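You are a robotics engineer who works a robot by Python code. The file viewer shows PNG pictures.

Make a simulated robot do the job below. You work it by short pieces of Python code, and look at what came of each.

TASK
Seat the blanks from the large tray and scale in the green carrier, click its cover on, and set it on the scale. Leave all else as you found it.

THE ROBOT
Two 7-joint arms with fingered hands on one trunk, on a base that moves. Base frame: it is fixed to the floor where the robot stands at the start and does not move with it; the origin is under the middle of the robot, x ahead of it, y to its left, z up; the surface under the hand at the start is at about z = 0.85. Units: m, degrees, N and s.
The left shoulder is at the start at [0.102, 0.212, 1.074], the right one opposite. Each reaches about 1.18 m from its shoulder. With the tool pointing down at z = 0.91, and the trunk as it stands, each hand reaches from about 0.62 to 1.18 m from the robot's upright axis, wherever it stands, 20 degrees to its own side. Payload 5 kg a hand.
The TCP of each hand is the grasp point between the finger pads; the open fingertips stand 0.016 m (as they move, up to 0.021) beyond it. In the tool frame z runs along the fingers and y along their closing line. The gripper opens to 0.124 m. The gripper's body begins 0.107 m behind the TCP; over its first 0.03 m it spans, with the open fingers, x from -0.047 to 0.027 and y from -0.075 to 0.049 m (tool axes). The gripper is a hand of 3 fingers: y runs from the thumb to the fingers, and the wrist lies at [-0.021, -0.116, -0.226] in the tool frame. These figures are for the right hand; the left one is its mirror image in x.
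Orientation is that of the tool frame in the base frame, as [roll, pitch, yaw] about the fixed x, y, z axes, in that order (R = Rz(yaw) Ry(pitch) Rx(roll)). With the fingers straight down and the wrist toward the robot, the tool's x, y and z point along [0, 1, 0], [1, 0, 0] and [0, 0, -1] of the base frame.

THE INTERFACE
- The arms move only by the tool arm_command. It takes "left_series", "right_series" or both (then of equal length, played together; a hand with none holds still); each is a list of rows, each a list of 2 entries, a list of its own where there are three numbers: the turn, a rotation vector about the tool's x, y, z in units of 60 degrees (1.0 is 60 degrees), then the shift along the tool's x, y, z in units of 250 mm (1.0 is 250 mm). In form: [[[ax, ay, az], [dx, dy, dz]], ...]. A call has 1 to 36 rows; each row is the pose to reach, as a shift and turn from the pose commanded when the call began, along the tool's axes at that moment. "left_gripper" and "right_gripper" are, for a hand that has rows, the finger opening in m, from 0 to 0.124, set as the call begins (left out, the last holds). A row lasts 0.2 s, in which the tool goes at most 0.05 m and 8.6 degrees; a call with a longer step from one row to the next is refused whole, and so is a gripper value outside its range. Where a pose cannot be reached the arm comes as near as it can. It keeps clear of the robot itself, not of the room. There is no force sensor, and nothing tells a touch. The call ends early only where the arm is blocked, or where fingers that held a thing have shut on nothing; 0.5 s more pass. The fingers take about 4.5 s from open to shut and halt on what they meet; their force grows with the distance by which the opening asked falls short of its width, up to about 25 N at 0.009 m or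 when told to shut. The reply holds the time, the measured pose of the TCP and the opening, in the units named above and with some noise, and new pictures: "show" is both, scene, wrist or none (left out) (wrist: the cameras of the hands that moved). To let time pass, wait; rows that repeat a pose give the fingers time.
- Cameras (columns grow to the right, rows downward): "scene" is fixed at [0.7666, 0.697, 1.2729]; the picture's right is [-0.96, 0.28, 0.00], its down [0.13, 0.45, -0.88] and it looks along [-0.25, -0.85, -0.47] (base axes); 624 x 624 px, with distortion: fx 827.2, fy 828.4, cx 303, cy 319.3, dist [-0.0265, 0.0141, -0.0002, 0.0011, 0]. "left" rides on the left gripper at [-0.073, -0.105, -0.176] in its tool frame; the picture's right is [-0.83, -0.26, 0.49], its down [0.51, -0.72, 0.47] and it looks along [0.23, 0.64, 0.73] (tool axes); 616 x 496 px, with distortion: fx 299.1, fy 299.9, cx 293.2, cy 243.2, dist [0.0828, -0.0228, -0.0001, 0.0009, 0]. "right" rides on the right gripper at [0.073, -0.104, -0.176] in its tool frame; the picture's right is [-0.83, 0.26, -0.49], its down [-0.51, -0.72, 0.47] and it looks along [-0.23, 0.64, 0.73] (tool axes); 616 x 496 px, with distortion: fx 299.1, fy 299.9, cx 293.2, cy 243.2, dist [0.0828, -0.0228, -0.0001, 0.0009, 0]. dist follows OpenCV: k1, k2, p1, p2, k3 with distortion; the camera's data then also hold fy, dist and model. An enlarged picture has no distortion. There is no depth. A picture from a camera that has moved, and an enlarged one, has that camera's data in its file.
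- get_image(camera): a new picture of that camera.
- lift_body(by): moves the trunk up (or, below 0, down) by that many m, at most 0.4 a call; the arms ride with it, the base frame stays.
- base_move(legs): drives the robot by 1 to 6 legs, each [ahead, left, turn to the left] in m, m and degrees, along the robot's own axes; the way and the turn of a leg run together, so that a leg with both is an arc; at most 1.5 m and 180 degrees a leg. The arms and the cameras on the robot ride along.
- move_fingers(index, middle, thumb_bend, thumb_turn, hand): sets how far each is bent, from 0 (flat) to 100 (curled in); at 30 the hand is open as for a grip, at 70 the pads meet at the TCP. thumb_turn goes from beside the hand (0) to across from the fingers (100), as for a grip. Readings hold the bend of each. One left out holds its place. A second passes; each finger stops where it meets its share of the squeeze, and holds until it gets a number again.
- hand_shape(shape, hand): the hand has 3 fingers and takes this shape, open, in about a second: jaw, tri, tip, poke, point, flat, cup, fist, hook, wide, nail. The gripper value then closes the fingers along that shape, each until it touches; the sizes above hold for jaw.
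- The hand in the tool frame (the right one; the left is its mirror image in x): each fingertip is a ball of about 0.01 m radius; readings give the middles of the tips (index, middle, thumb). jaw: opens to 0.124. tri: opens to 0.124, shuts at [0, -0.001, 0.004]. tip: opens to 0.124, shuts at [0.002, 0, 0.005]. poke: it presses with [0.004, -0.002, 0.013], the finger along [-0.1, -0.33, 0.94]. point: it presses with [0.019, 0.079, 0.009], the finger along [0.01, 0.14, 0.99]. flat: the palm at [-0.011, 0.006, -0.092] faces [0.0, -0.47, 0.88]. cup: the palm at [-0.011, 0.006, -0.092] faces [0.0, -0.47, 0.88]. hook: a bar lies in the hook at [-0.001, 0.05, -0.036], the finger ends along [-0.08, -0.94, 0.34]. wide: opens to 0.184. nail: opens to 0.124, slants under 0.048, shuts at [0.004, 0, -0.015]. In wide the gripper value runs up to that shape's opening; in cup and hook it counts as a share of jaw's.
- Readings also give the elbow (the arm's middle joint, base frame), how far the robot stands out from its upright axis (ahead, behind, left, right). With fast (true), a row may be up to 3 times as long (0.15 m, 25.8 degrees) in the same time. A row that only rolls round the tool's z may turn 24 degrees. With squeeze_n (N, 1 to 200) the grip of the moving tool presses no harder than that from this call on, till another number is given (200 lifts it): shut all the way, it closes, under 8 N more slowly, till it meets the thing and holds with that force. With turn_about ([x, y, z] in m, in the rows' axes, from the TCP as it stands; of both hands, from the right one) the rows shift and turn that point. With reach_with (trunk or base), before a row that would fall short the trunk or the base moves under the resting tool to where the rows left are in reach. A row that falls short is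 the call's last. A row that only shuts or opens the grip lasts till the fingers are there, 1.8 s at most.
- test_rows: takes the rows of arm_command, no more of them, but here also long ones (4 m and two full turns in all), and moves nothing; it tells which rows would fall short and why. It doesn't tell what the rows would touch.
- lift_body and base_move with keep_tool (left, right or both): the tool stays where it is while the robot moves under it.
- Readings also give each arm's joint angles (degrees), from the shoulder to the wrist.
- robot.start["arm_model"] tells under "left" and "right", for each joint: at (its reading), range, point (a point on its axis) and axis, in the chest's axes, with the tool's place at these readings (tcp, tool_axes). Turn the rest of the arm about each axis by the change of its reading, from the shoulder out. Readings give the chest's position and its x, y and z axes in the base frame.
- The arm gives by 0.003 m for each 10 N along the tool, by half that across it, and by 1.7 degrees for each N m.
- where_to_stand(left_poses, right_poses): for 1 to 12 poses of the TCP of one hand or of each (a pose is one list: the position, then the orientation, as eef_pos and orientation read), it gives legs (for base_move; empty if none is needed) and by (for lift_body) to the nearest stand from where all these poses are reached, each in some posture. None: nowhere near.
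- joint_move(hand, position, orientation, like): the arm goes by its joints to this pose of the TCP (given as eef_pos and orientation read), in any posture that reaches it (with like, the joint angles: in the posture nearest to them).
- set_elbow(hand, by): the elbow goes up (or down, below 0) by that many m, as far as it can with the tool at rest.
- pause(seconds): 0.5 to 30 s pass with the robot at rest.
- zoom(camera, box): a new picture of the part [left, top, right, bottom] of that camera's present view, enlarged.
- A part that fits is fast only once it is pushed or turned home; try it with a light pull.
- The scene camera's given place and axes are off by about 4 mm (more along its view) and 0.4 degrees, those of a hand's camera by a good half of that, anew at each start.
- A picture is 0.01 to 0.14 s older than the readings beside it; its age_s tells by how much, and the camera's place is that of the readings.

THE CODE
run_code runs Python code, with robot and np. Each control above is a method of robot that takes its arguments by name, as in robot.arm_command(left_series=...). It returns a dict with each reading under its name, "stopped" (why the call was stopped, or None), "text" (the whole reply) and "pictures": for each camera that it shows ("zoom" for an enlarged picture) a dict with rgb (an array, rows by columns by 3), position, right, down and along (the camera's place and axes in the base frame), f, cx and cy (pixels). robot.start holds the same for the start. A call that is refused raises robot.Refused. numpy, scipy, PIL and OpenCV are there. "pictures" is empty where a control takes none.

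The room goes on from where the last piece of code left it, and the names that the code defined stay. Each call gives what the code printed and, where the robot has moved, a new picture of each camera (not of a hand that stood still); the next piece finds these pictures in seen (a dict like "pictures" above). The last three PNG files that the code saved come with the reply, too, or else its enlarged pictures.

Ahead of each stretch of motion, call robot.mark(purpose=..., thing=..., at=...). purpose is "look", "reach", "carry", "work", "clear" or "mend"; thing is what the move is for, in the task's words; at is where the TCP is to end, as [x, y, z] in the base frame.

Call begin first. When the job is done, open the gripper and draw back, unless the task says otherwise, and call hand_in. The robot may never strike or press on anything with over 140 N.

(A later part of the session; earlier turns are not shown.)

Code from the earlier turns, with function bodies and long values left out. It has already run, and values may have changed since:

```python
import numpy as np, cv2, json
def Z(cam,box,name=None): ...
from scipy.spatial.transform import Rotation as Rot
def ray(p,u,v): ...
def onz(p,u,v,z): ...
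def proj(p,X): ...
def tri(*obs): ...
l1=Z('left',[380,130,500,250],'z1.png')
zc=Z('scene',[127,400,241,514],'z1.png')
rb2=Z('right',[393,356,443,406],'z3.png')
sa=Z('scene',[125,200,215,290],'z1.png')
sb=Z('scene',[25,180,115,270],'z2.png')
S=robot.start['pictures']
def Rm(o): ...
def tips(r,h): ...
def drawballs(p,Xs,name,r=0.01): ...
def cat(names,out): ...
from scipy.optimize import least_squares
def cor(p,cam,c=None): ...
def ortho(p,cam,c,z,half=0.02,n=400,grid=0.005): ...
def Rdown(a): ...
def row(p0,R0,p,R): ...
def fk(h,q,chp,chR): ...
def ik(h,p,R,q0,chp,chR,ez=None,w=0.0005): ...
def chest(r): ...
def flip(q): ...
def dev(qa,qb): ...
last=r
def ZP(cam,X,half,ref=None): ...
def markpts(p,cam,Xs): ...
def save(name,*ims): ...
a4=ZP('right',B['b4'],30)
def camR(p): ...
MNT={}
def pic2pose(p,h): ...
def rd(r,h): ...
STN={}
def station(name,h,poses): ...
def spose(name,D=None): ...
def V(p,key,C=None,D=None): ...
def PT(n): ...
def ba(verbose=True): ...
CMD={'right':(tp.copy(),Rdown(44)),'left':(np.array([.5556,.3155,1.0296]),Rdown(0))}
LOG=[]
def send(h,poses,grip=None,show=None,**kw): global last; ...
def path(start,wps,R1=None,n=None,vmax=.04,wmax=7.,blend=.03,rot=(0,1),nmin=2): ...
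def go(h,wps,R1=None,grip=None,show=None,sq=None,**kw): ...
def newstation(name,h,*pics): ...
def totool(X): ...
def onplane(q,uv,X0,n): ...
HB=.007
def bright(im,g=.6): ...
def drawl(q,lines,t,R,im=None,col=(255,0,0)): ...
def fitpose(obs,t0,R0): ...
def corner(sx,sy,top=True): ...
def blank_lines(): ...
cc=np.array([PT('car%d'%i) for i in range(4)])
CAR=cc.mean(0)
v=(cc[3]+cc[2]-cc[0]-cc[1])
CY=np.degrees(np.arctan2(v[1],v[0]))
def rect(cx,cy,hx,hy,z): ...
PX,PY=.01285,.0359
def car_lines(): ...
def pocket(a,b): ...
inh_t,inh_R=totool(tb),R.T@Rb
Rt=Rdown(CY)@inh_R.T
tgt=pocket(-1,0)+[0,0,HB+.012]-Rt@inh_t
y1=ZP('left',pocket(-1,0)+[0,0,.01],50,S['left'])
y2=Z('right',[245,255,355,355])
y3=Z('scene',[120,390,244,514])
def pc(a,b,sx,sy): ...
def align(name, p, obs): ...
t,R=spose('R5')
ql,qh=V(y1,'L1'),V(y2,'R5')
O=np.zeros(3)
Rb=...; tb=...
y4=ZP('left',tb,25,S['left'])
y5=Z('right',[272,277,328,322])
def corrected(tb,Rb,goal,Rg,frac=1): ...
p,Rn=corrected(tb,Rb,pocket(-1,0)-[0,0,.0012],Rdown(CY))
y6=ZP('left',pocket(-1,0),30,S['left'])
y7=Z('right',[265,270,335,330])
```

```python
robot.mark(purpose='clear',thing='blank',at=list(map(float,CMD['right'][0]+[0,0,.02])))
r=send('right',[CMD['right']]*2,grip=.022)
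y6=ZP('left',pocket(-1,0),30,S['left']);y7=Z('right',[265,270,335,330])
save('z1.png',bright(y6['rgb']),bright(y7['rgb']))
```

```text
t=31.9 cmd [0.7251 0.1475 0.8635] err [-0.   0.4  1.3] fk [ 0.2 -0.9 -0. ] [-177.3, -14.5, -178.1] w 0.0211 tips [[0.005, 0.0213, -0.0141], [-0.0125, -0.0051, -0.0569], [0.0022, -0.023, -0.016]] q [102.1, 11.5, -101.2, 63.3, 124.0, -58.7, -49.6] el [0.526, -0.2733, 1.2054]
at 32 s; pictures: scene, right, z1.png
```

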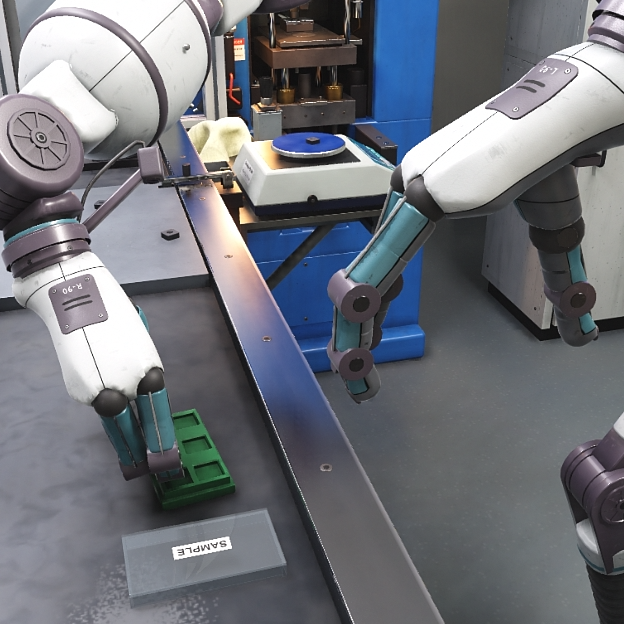

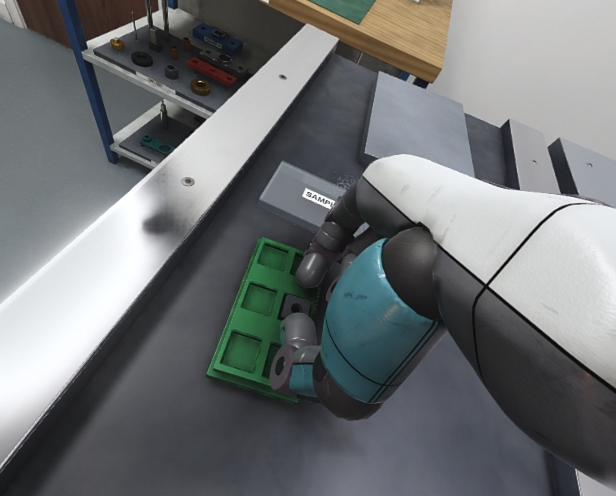

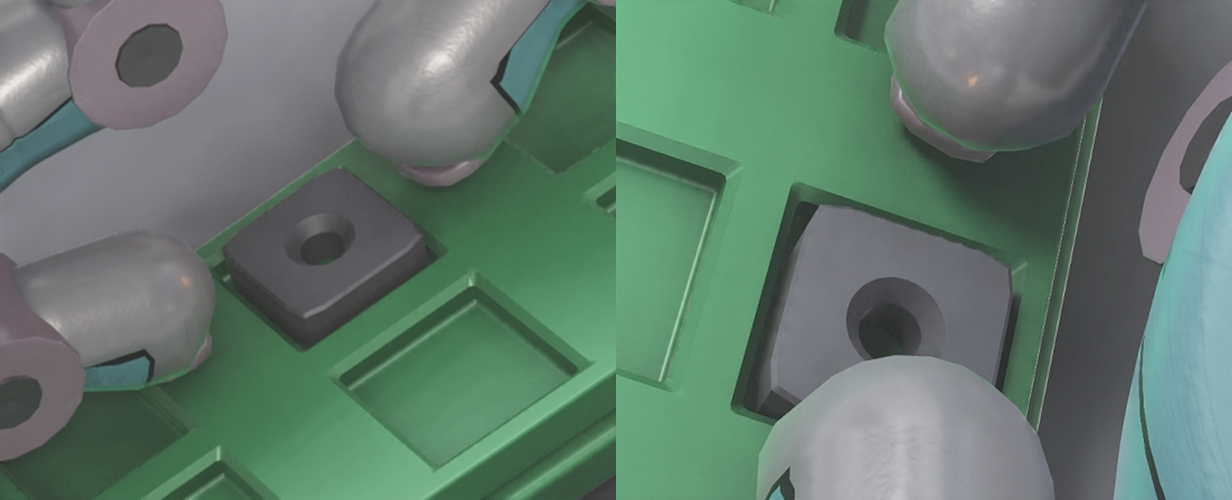

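```python
ZB=.8739
BL={}
for n,p,uv,a in [('b2',sa,(312,223),25),('b3',sb,(153,469),40),('b4',sb,(178,331),2),('b5',sb,(532,157),65.5)]:
    BL[n]=[onz(V(p,'scene'),*uv,ZB),a]
BL['b4'][0]=PT('b4');BL['b5'][0]=PT('b5');print(BL)
def ov(p,key,ns):
    q=V(p,key);im=bright(p['rgb'],.8)
    for n in ns:drawl(q,blank_lines(),BL[n][0],Rdown(BL[n][1]),im)
    return im
def crop(im,q,X,h=90,s=3):
    u,v=proj(q,X)[0].astype(int);im=np.pad(im,((h,h),(h,h),(0,0)));return cv2.resize(im[v:v+2*h,u:u+2*h],None,fx=s,fy=s,interpolation=cv2.INTER_CUBIC)
save('z1.png',crop(ov(sa,'scene',['b2']),V(sa,'scene'),BL['b2'][0]),crop(ov(sb,'scene',['b3']),V(sb,'scene'),BL['b3'][0]))
save('z2.png',ov(a4,'R1',['b4']),ov(rb2,'R0',['b5']))
```

```text
{'b2': [array([ 0.6543, -0.3003,  0.8739]), 25], 'b3': [array([ 0.8066, -0.2941,  0.8739]), 40], 'b4': [array([ 0.801 , -0.3626,  0.8736]), 2], 'b5': [array([ 0.7297, -0.4389,  0.874 ]), 65.5]}
at 32 s; pictures: z1.png, z2.png
```

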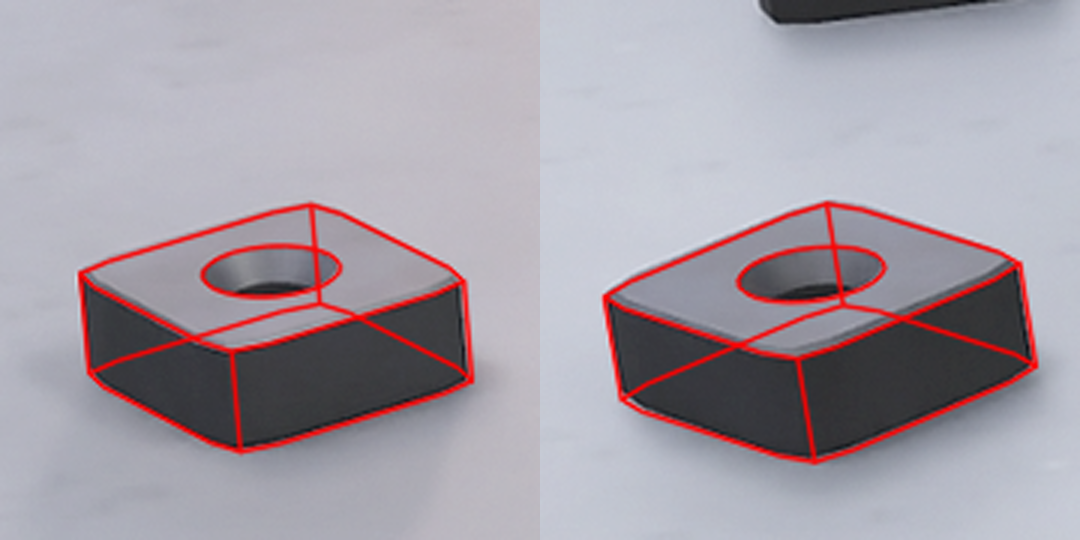

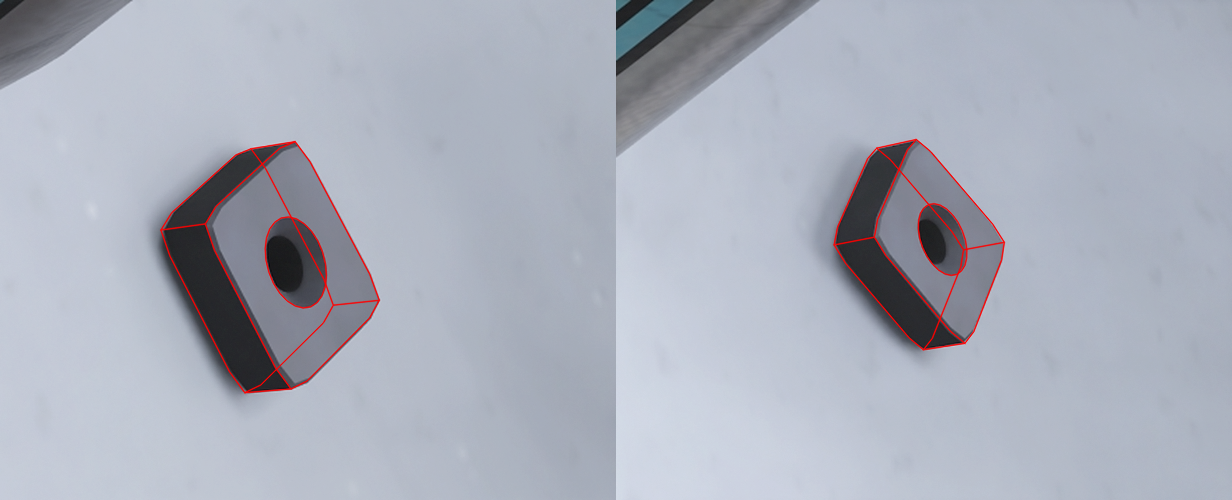

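```python
BIAS=np.array([-.0007,.0006,.0006])
def grasp_pose(b,a,bias=BIAS):
    Rg=Rdown(a-3.)@Rot.from_euler('x',-2,degrees=True).as_matrix()
    return b-Rg@[.0043,-.0012,-.0100]-bias,Rg
def reach(b,a,thing,zt=.915,bias=BIAS):
    p,Rg=grasp_pose(b,a,bias);c=CMD['right'][0]
    w=[[c[0],c[1],zt],[p[0],p[1],zt],p+[0,0,.004]]
    o=path(CMD['right'],w,Rg,vmax=.045,rot=(.06,.85),blend=.035)+[(p+[0,0,.001],Rg),(p,Rg)]
    tr=robot.test_rows(right_series=[row(*CMD['right'],*x) for x in o]);print(tr['text'][:200])
    assert 'every row' in tr['text']
    robot.mark(purpose='reach',thing=thing,at=list(map(float,p)))
    return send('right',o,grip=.028)
def toolcam(p,h='right'):
    q=dict(p);q['position']=MNT[h][0];q['right'],q['down'],q['along']=MNT[h][1].T;return cor(q,h)
def checkgrasp(b,a):
    p,Rg=grasp_pose(b,a,0*BIAS)
    h=Z('right',[260,262,350,335]);s=ZP('scene',b+[0,0,.005],30,S['scene'])
    save('z1.png',bright(s['rgb']),drawl(toolcam(h),blank_lines()[::2][:2],Rg.T@(b-p),Rg.T@Rdown(a),bright(h['rgb'])))
reach(BL['b2'][0],115,'blank on the large tray');checkgrasp(BL['b2'][0],115)
```

```text
every row is in reach
right fingertips at the last pose, as now bent (base frame): [[0.646, -0.281, 0.878], [0.673, -0.299, 0.92], [0.665, -0.32, 0.879]]
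t=35.6 cmd [ 0.6584 -0.2979  0.8633] err [ 0.4 -0.1 -0.8] fk [-1.1 -0.6 -0.1] [178.1, -0.1, -158.0] w 0.0264 tips [[0.0049, 0.0236, -0.0136], [-0.0125, -0.0051, -0.0569], [0.003, -0.0251, -0.0165]] q [99.8, 56.0, -97.6, 85.6, 125.4, -70.4, -94.7] el [0.3481, -0.5887, 1.2244]
at 36 s; pictures: scene, right, z1.png
```

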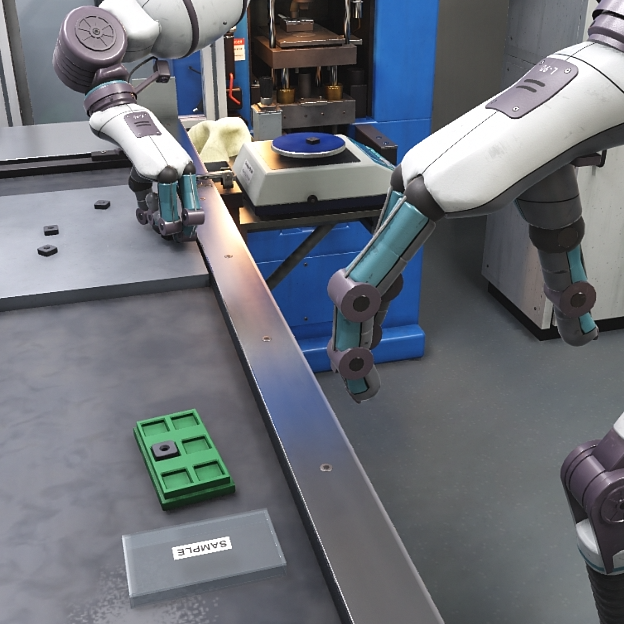

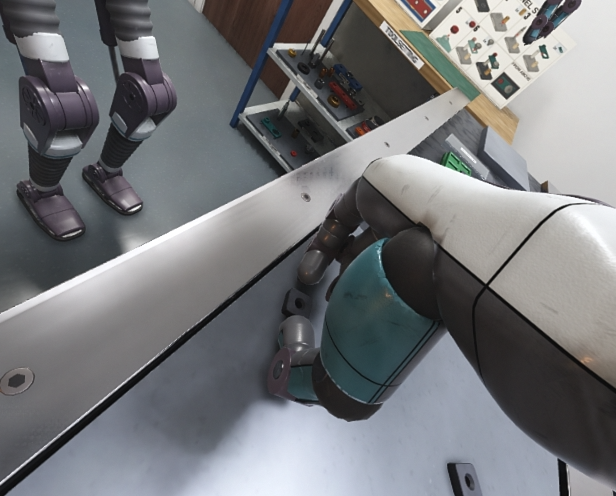

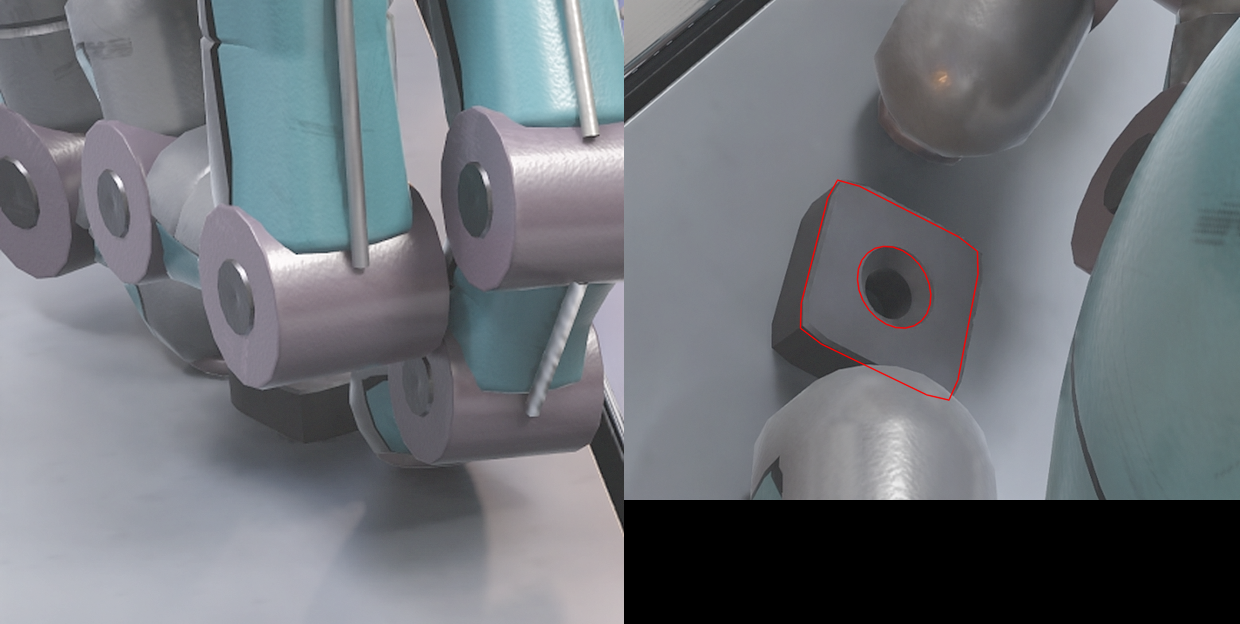

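```python
def pinch():
    return send('right',[CMD['right']]*2,grip=0,squeeze_n=5)
def carry(pk,zt=.912,via=()):
    c,Rc=CMD['right']
    tgt,Rt=grasp_pose(pocket(*pk)+[0,0,HB+.014],CY,0*BIAS)
    robot.mark(purpose='carry',thing='blank',at=list(map(float,tgt-[0,0,.013])))
    o=[(c+[0,0,z],Rc) for z in (.003,.009)]
    o+=path(o[-1],[[c[0],c[1],zt],*via,[tgt[0],tgt[1],.912],tgt],Rt,vmax=.034,rot=(.06,.9),blend=.03)
    tr=robot.test_rows(right_series=[row(*CMD['right'],*x) for x in o[:36]]);assert 'every row' in tr['text'],tr['text']
    if len(o)>36: send('right',o[:36]);o=o[36:]
    return send('right',o)
def hoverpics(pk):
    global y1,y2
    y1=ZP('left',pocket(*pk)+[0,0,.012],36,S['left']);y2=Z('right',[245,258,355,346])
    save('z1.png',bright(y1['rgb'],.7));save('z2.png',bright(y2['rgb'],.7))
r=pinch();assert r['right_grip_width']>.005
carry((1,0));hoverpics((1,0))
```

```text
t=37.3 cmd [ 0.6584 -0.2979  0.8633] err [ 0.3 -0.  -0.3] fk [-1.3 -0.7  0. ] [178.1, -0.1, -158.0] w 0.0123 tips [[0.0067, 0.0142, -0.0141], [-0.0133, -0.0049, -0.0665], [0.003, -0.0193, -0.0165]] q [99.8, 56.0, -97.6, 85.6, 125.4, -70.4, -94.7] el [0.3481, -0.5887, 1.2244]
t=42.0 cmd [0.7021 0.1452 0.8769] err [ 1.1 -0.9 -0.1] fk [ 0.6 -1.7 -0.5] [177.9, -0.1, -177.3] w 0.0092 tips [[0.0051, 0.0134, -0.0133], [-0.0133, -0.0034, -0.0693], [0.0035, -0.0198, -0.0163]] q [104.5, 20.1, -103.1, 82.6, 112.0, -41.4, -43.9] el [0.5121, -0.3449, 1.2259]
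at 42 s; pictures: scene, right, z1.png, z2.png
```

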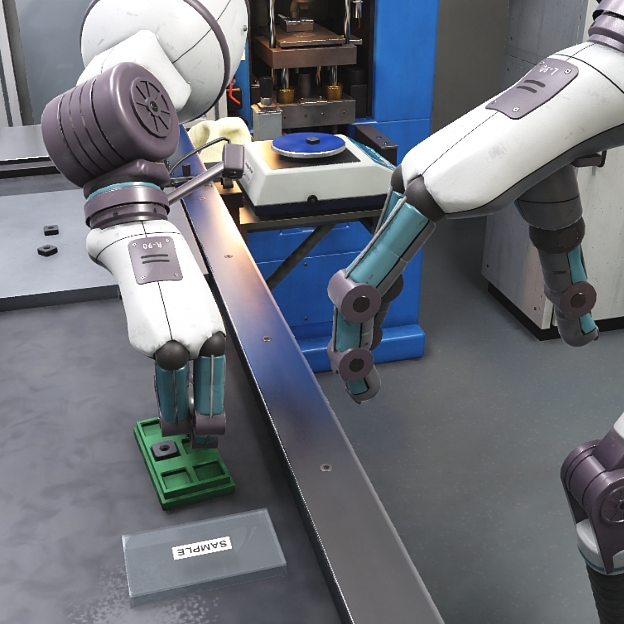

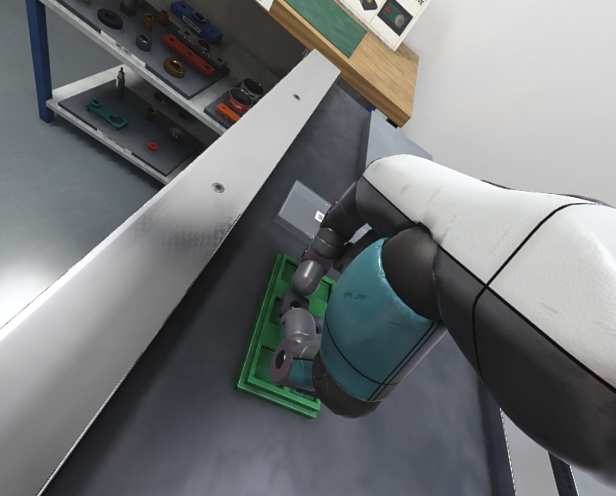

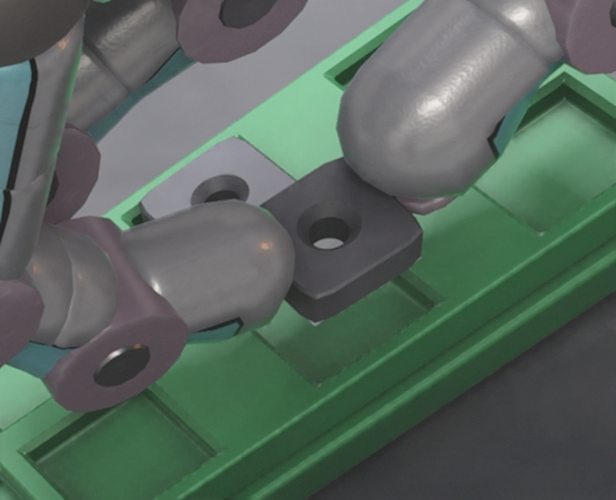

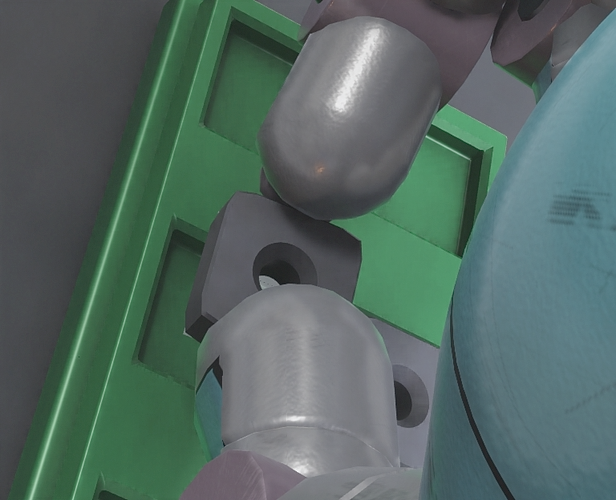

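```python
NS=[10]
def measure(pk,alL,alR,obL,obR):
    global tb,Rb,t,R
    NS[0]+=1;n='R%d'%NS[0]
    newstation(n,'right',y2)
    if alL:align('L1',y1,alL)
    align(n,y2,alR)
    t,R=spose(n);ql,qh=V(y1,'L1'),V(y2,n)
    tb,Rb=fitpose([(ql,*x) for x in obL]+[(qh,*x) for x in obR],t,Rdown(CY))
    print('in hand',totool(tb),Rot.from_matrix(R.T@Rb).as_euler('xyz',degrees=True))
    print('vs pocket',(tb+Rb@[0,0,HB]-pocket(*pk))@Rdown(CY)*1e3,Rot.from_matrix(Rdown(CY).T@Rb).as_euler('xyz',degrees=True))
    save('z1.png',*[drawl(q,car_lines(),CAR,Rdown(CY),drawl(q,blank_lines(),tb,Rb,bright(q['rgb'])),(255,255,0)) for q in (ql,qh)])
measure((1,0),[(pc(1,0,1,-1),(447,300)),(pc(1,0,1,1),(318,386)),(pc(1,1,-1,1),(17,450)),(pc(1,1,1,-1),(222,451)),(pc(1,-1,-1,-1),(565,71)),(pc(1,-1,1,1),(540,234)),(pc(-1,-1,-1,1),(325,75))],
 [(cc[3],(507,136)),(pc(1,0,1,1),(173,215)),(pc(1,0,1,-1),(133,362)),(pc(1,1,1,1),(232,7)),(pc(1,1,1,-1),(200,124)),(pc(1,-1,1,1),(100,474)),(pc(-1,1,-1,1),(491,148))],
 [(O,(329,226)),(corner(1,1),(313,299)),(corner(1,1,0),(316,321)),(corner(1,-1),(421,233)),(corner(1,-1,0),(421,256))],
 [(corner(1,1),(236,192)),(corner(-1,1),(361,241)),(corner(1,-1),(203,315)),(corner(1,-1,0),(185,333)),(O,(285,273))])
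```

```text
R11 [0.7021 0.144  0.8767] -cmd [-0.0584 -1.1555 -0.2127] [ 177.863    -0.1375 -177.3377]
L1 shift [-0.5971  0.484  -0.9041] res [0.11 0.37 0.11 0.8  0.11 0.35 0.56]
R11 shift [-0.404   0.9327  0.2795] res [0.28 0.06 0.19 0.03 0.22 0.12 0.37]
res mm [0.17 0.25 0.53 0.4  0.04 0.17 0.08 0.19 0.07 0.23]
in hand [ 0.005  -0.0025 -0.0071] [ -0.781  -10.0961  -2.4442]
vs pocket [ -0.0028  -0.994  -11.2815] [ -2.9553 -10.0427   1.0416]
at 42 s; pictures: z1.png
```

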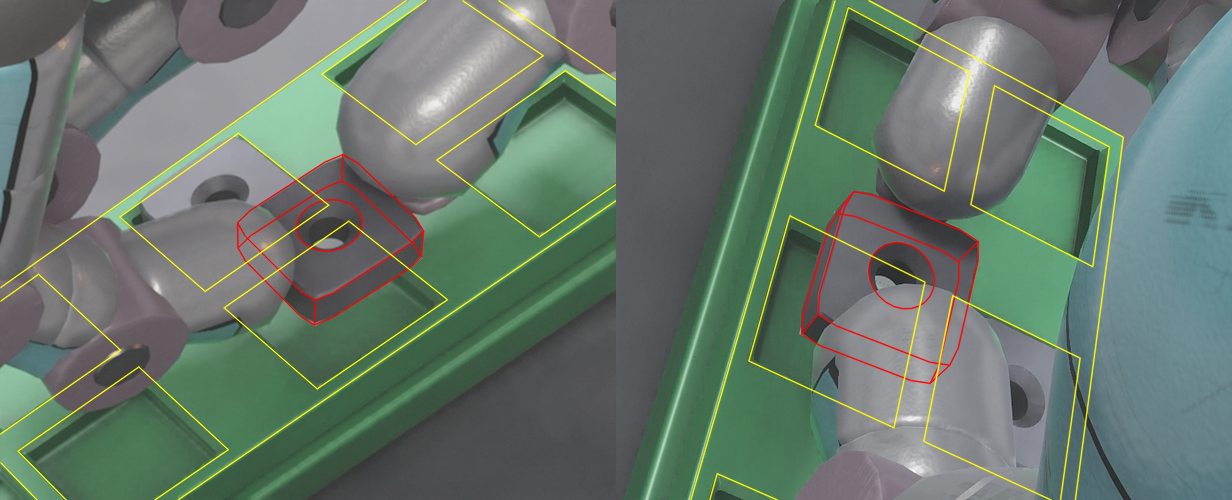

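```python
def seatpics(pk):
    y6=ZP('left',pocket(*pk),30,S['left']);y7=Z('right',[262,270,332,330])
    im=drawl(V(y6,'L1'),blank_lines()[::2][:2],pocket(*pk)+[0,0,HB-.0012],Rdown(CY),bright(y6['rgb']))
    save('z1.png',im,bright(y7['rgb']))
def lower(pk,d=.0014):
    p,Rn=corrected(tb,Rb,pocket(*pk)-[0,0,d],Rdown(CY))
    go('right',[p+[0,0,.004],p],Rn,vmax=.005,wmax=4.5,rot=(0,.7));seatpics(pk)
lower((1,0))
```

```text
t=43.4 cmd [0.7019 0.1462 0.8633] err [ 1.1 -0.8  0.1] fk [-0.2 -0.3 -0.1] [-178.4, -9.9, -176.9] w 0.0091 tips [[0.0051, 0.0134, -0.0133], [-0.0133, -0.0034, -0.0693], [0.0035, -0.0198, -0.0163]] q [102.4, 15.4, -101.2, 72.9, 118.5, -52.8, -46.4] el [0.5197, -0.305, 1.2055]
at 43 s; pictures: scene, right, z1.png
```

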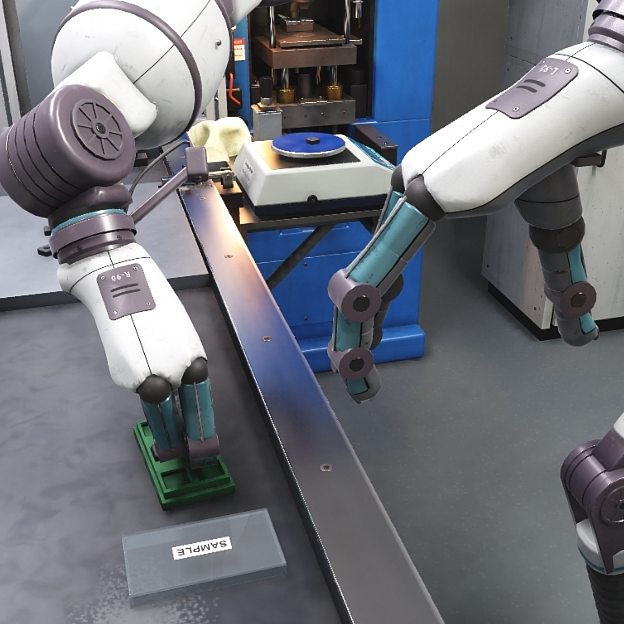

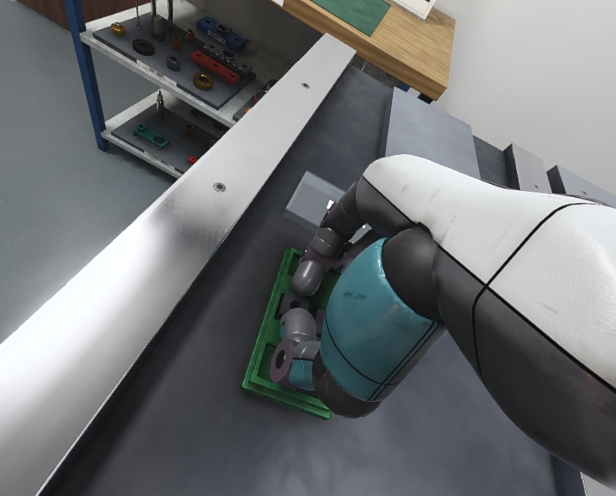

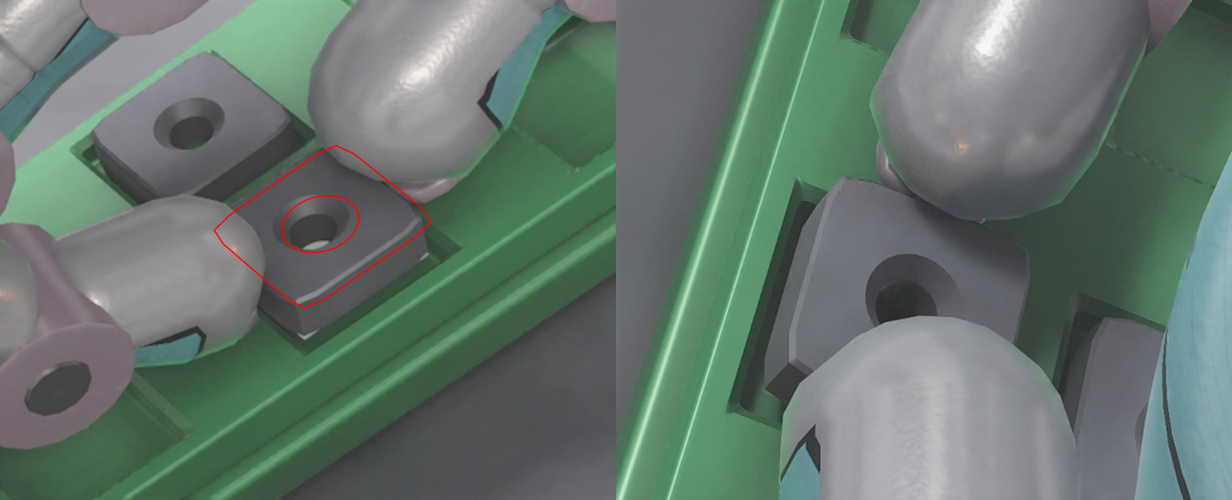

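```python
def release(pk):
    robot.mark(purpose='clear',thing='blank',at=list(map(float,CMD['right'][0]+[0,0,.02])))
    send('right',[CMD['right']],grip=.021)
    y6=ZP('left',pocket(*pk),30,S['left']);y7=Z('right',[262,270,332,330])
    save('z1.png',bright(y6['rgb']),bright(y7['rgb']))
release((1,0))
```

```text
t=44.7 cmd [0.7019 0.1462 0.8633] err [ 1.2 -1.1  0.3] fk [ 0.4 -0.4  1.1] [-178.4, -9.9, -176.9] w 0.0203 tips [[0.0045, 0.0202, -0.0145], [-0.0125, -0.0034, -0.058], [0.0024, -0.0209, -0.0164]] q [102.5, 15.4, -101.2, 72.9, 118.5, -52.8, -46.4] el [0.5197, -0.305, 1.2055]
at 45 s; pictures: scene, right, z1.png
```

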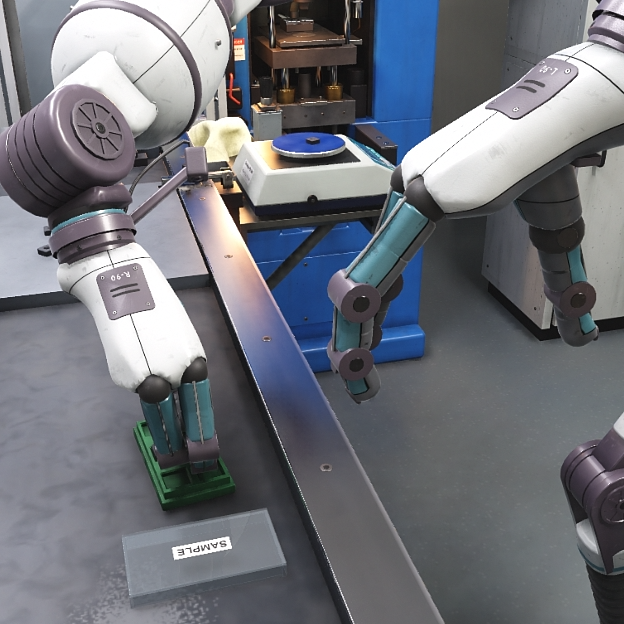

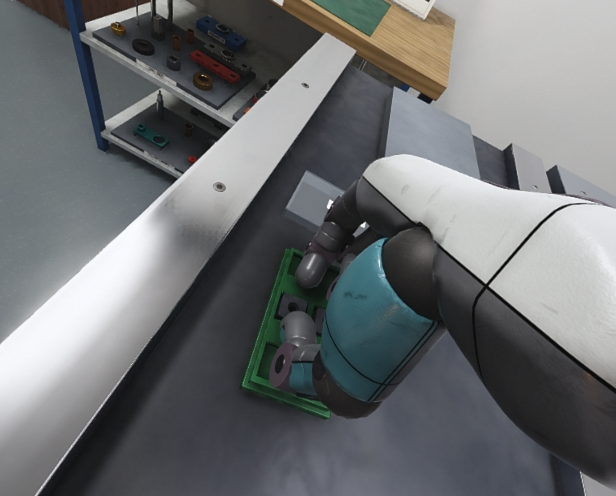

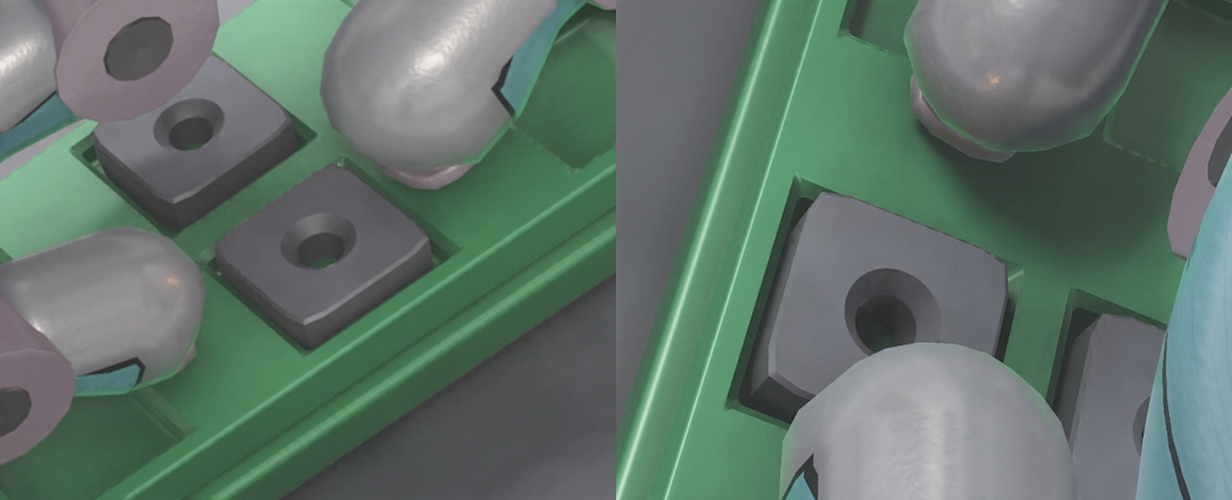

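```python
GX=.0033
def grasp_pose(b,a,bias=BIAS):
    Rg=Rdown(a-3.)@Rot.from_euler('x',-1,degrees=True).as_matrix()
    return b-Rg@[GX,-.0018,-.0100]-bias,Rg
reach(BL['b3'][0],40,'blank on the large tray');checkgrasp(BL['b3'][0],40)
def carpic():
    z=Z('scene',[127,400,241,514]);save('z2.png',drawl(V(z,'scene'),car_lines()[:1],CAR,Rdown(CY)));return z
carpic();
```

```text
every row is in reach
right fingertips at the last pose, as now bent (base frame): [[0.824, -0.28, 0.878], [0.815, -0.309, 0.921], [0.792, -0.307, 0.879]]
t=48.6 cmd [ 0.8109 -0.2961  0.8633] err [ 0.3  0.4 -1. ] fk [-1.3 -0.8 -1.4] [179.0, 0.1, 127.1] w 0.0273 tips [[0.0048, 0.0232, -0.0155], [-0.0126, -0.005, -0.0563], [0.0029, -0.0241, -0.0165]] q [112.9, 52.1, -117.5, 85.8, 98.6, -25.6, -8.7] el [0.3768, -0.571, 1.282]
at 49 s; pictures: scene, right, z1.png, z2.png
```

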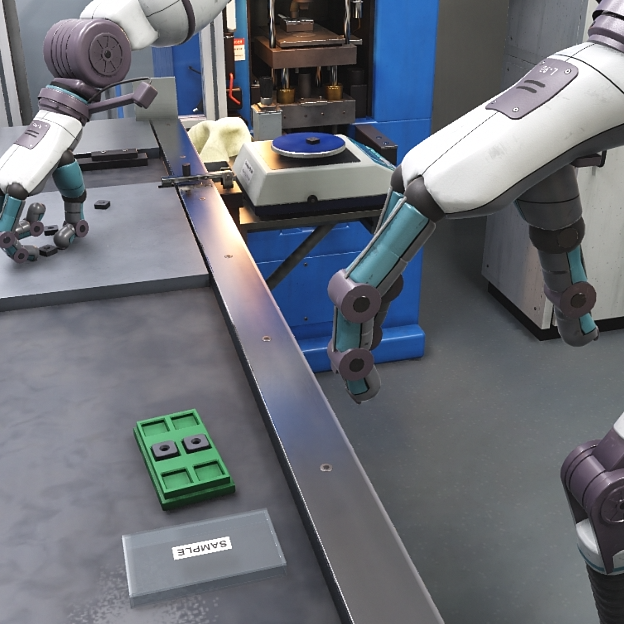

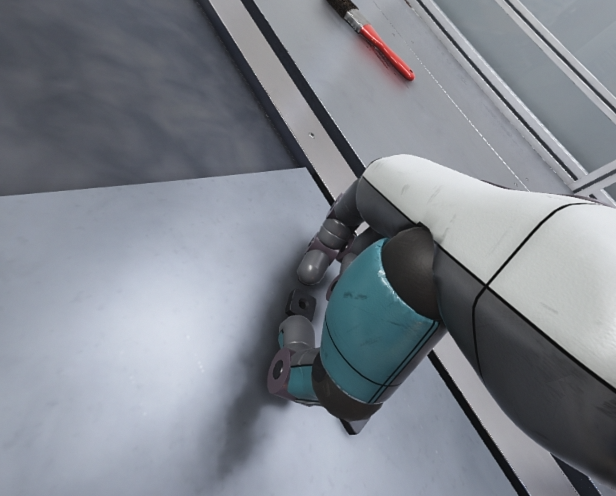

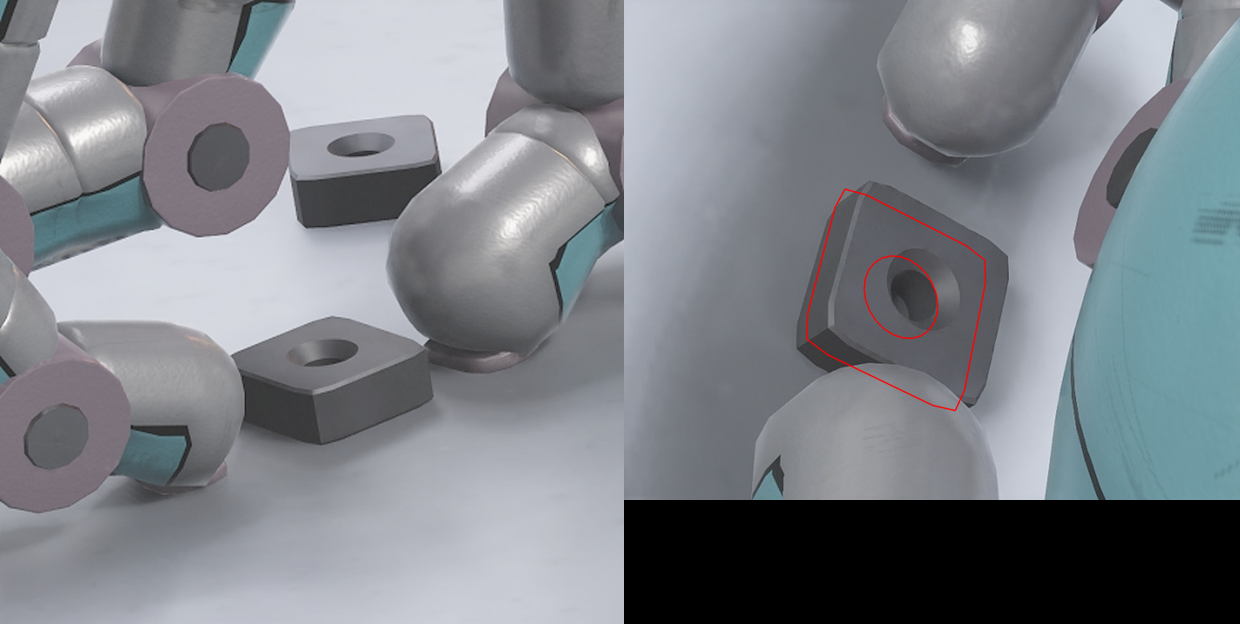

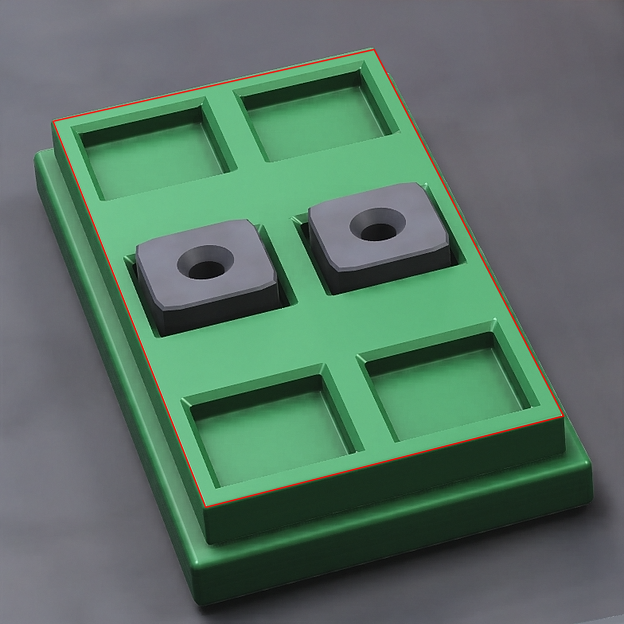

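```python
h=Z('right',[260,262,350,335]);newstation('Rx','right',seen['right'],h)
for z in (-.010,-.011,-.012):print(onz(toolcam(h),299,290,z))
t,R=spose('Rx');print(totool(BL['b3'][0]))
s=ZP('scene',BL['b3'][0]+[0,0,.005],30,S['scene'])
T=t+np.array(last['right_fingertips'])@R.T
drawballs(V(s,'scene'),T[[0,2]],'z1.png',.0097)
```

```text
Rx [ 0.8094 -0.2959  0.8624] -cmd [-1.4965  0.2921 -0.913 ] [179.014    0.0146 127.1726]
[ 0.0012  0.0001 -0.01  ]
[ 0.0016 -0.0006 -0.011 ]
[ 0.0021 -0.0012 -0.012 ]
[ 0.0031 -0.0009 -0.0115]
at 49 s; pictures: z1.png
```

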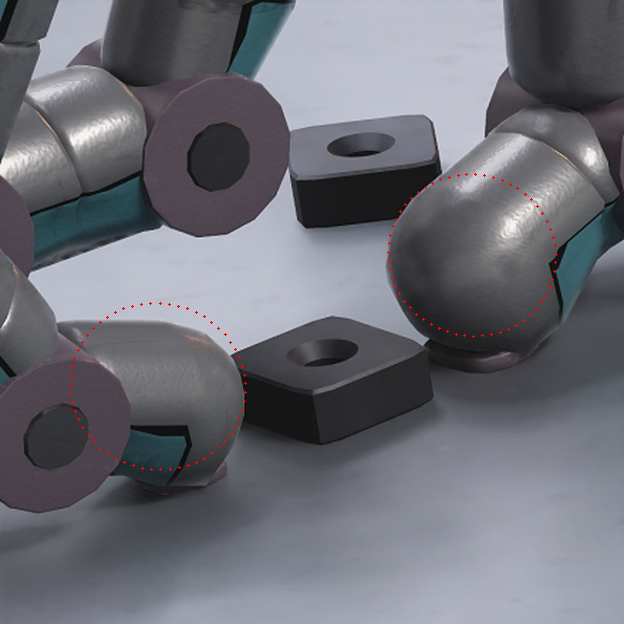

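```python
def pinch(d=(0,0,0)):
    p,Rc=CMD['right'];p=p+Rc@np.array(d)
    return send('right',[(p,Rc)]*2,grip=0,squeeze_n=5)
r=pinch((-.0015,0,0));assert r['right_grip_width']>.005 and r['right_grip_width']<.016
carry((-1,1));hoverpics((-1,1))
```

```text
t=49.5 cmd [ 0.8118 -0.2973  0.8633] err [-0.7 -0.3  1. ] fk [-1.1 -1.8 -0.9] [179.0, 0.1, 127.1] w 0.0137 tips [[0.0049, 0.0149, -0.0142], [-0.0126, -0.005, -0.0563], [0.0022, -0.0201, -0.0164]] q [112.8, 52.2, -117.3, 85.6, 98.9, -25.7, -9.1] el [0.3768, -0.571, 1.282]
t=54.7 cmd [0.7231 0.1839 0.8769] err [-0.7  1.6 -0.3] fk [-0.4 -0.6  0.3] [178.9, -0.3, -177.3] w 0.0112 tips [[0.0062, 0.014, -0.0138], [-0.0112, -0.0033, -0.069], [0.0025, -0.0194, -0.0163]] q [104.7, 14.1, -103.3, 75.5, 113.9, -42.9, -44.9] el [0.5256, -0.2947, 1.2262]
at 55 s; pictures: scene, right, z1.png, z2.png
```

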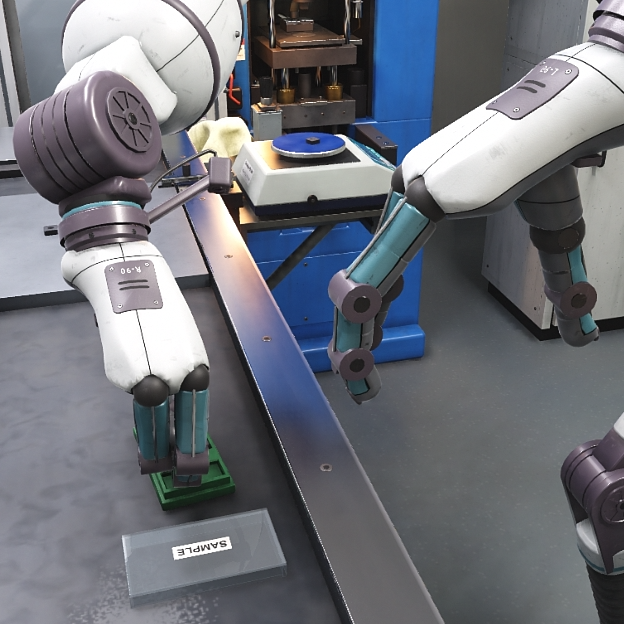

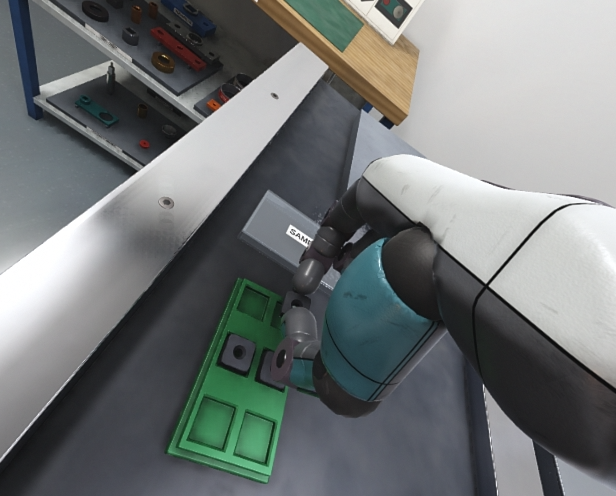

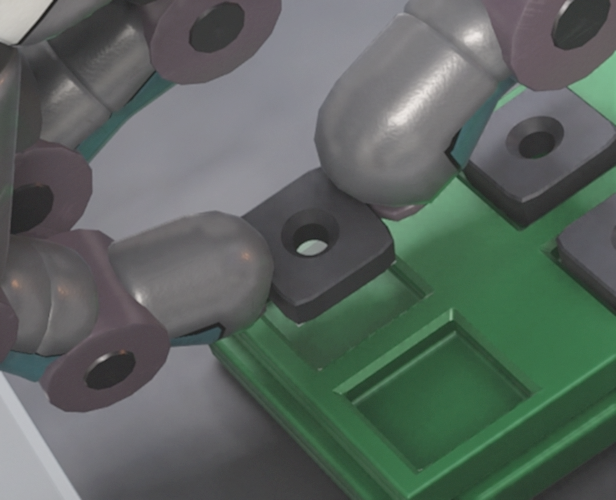

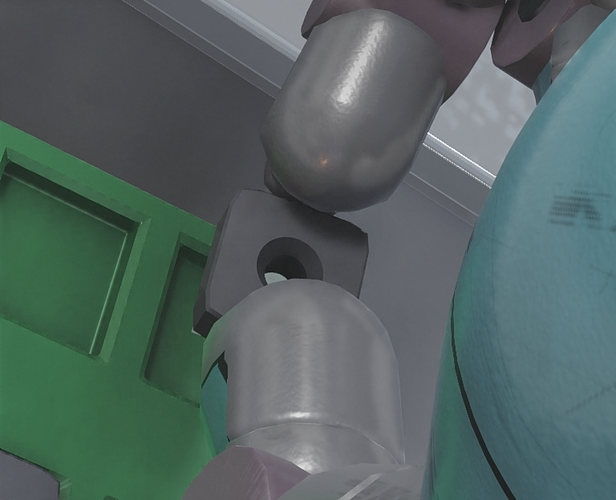

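```python
measure((-1,1),[(pc(1,1,-1,1),(331,389)),(pc(1,1,-1,-1),(452,307)),(pc(1,1,1,-1),(542,391)),(pc(1,1,1,1),(418,474)),(pc(-1,1,1,-1),(436,292)),(pc(-1,1,1,1),(319,371)),(pc(1,0,-1,1),(541,248))],
 [(pc(1,1,1,1),(6,148)),(pc(1,1,-1,1),(152,217)),(pc(1,1,-1,-1),(108,362)),(pc(-1,1,1,1),(180,232)),(pc(-1,1,1,-1),(140,380)),(pc(1,0,-1,1),(71,478))],
 [(O,(310,231)),(corner(1,1),(295,303)),(corner(1,1,0),(298,323)),(corner(1,-1),(393,238)),(corner(1,-1,0),(395,260)),(corner(-1,-1),(319,166))],
 [(corner(1,1),(243,188)),(corner(-1,1),(368,233)),(corner(1,-1),(207,310)),(corner(1,-1,0),(193,328)),(O,(290,268))])
```

```text
R12 [0.7219 0.1843 0.8778] -cmd [-1.176   0.4447  0.916 ] [ 178.8604   -0.2478 -177.2966]
L1 shift [-1.2292  0.5446 -0.9169] res [0.46 0.28 0.31 0.15 0.27 0.47 0.33]
R12 shift [-0.1984  0.3021 -0.056 ] res [0.17 0.15 0.28 0.08 0.23 0.22]
res mm [0.22 0.02 0.3  0.11 0.08 0.51 0.27 0.12 0.23 0.14 0.25]
in hand [ 0.0045 -0.0015 -0.0074] [ -2.5651 -11.1215  -3.7034]
vs pocket [  1.1362   1.744  -12.4056] [ -3.7397 -10.9455  -0.4141]
at 55 s; pictures: z1.png
```

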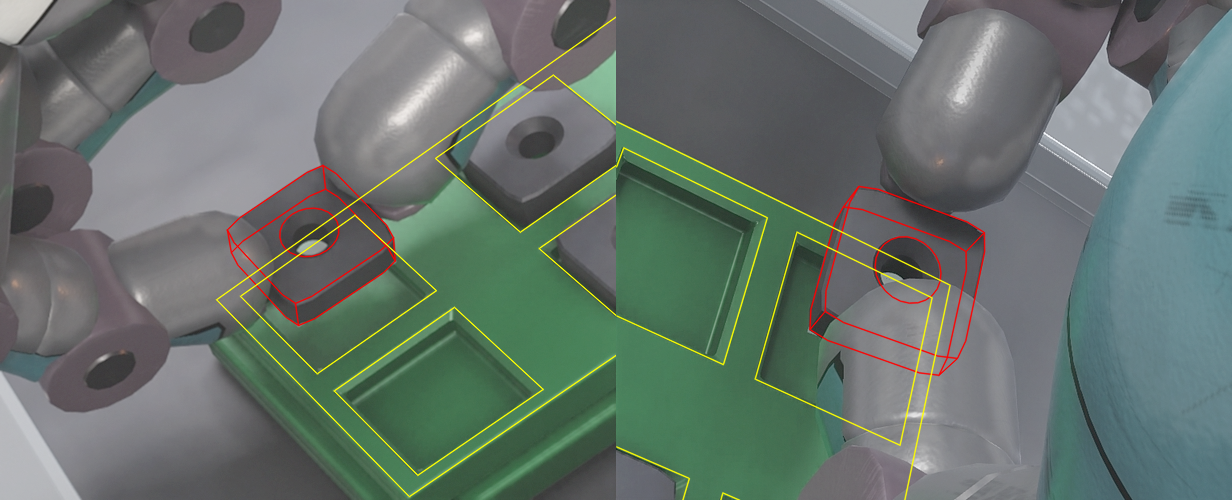

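```python
lower((-1,1))
```

```text
t=56.1 cmd [0.7241 0.182  0.8622] err [0.8 0.6 1.1] fk [ 1.9 -0.1  0.2] [-176.6, -10.5, -178.3] w 0.0112 tips [[0.0062, 0.014, -0.0138], [-0.0112, -0.0033, -0.069], [0.0025, -0.0194, -0.0163]] q [102.5, 9.0, -101.6, 64.1, 119.9, -55.1, -46.5] el [0.5267, -0.2515, 1.207]
at 56 s; pictures: scene, right, z1.png
```

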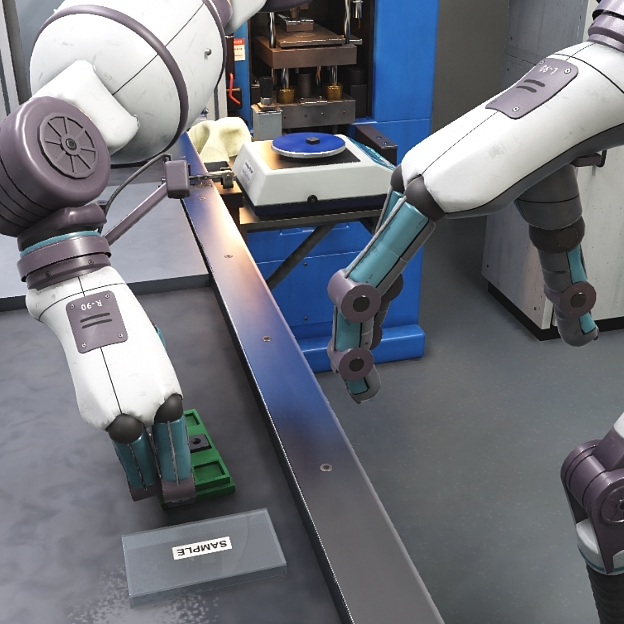

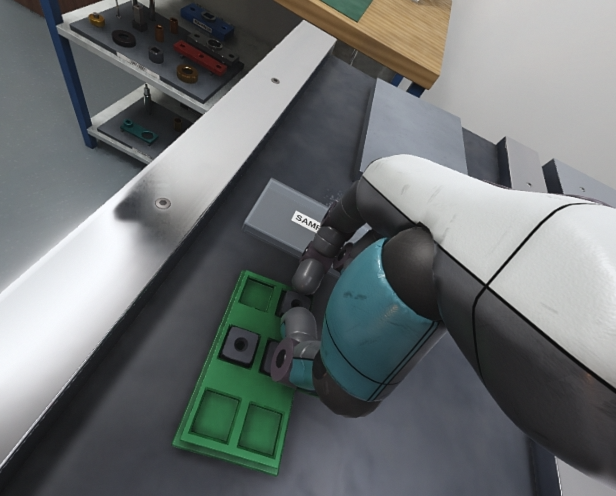

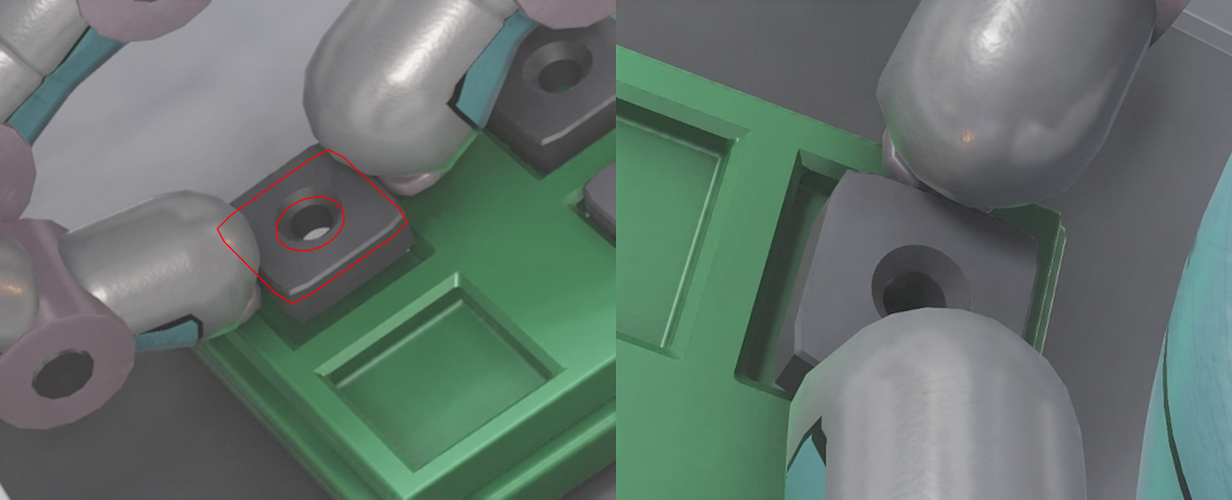

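```python
hoverpics((-1,1))
```

```text
at 56 s; pictures: z1.png, z2.png
```

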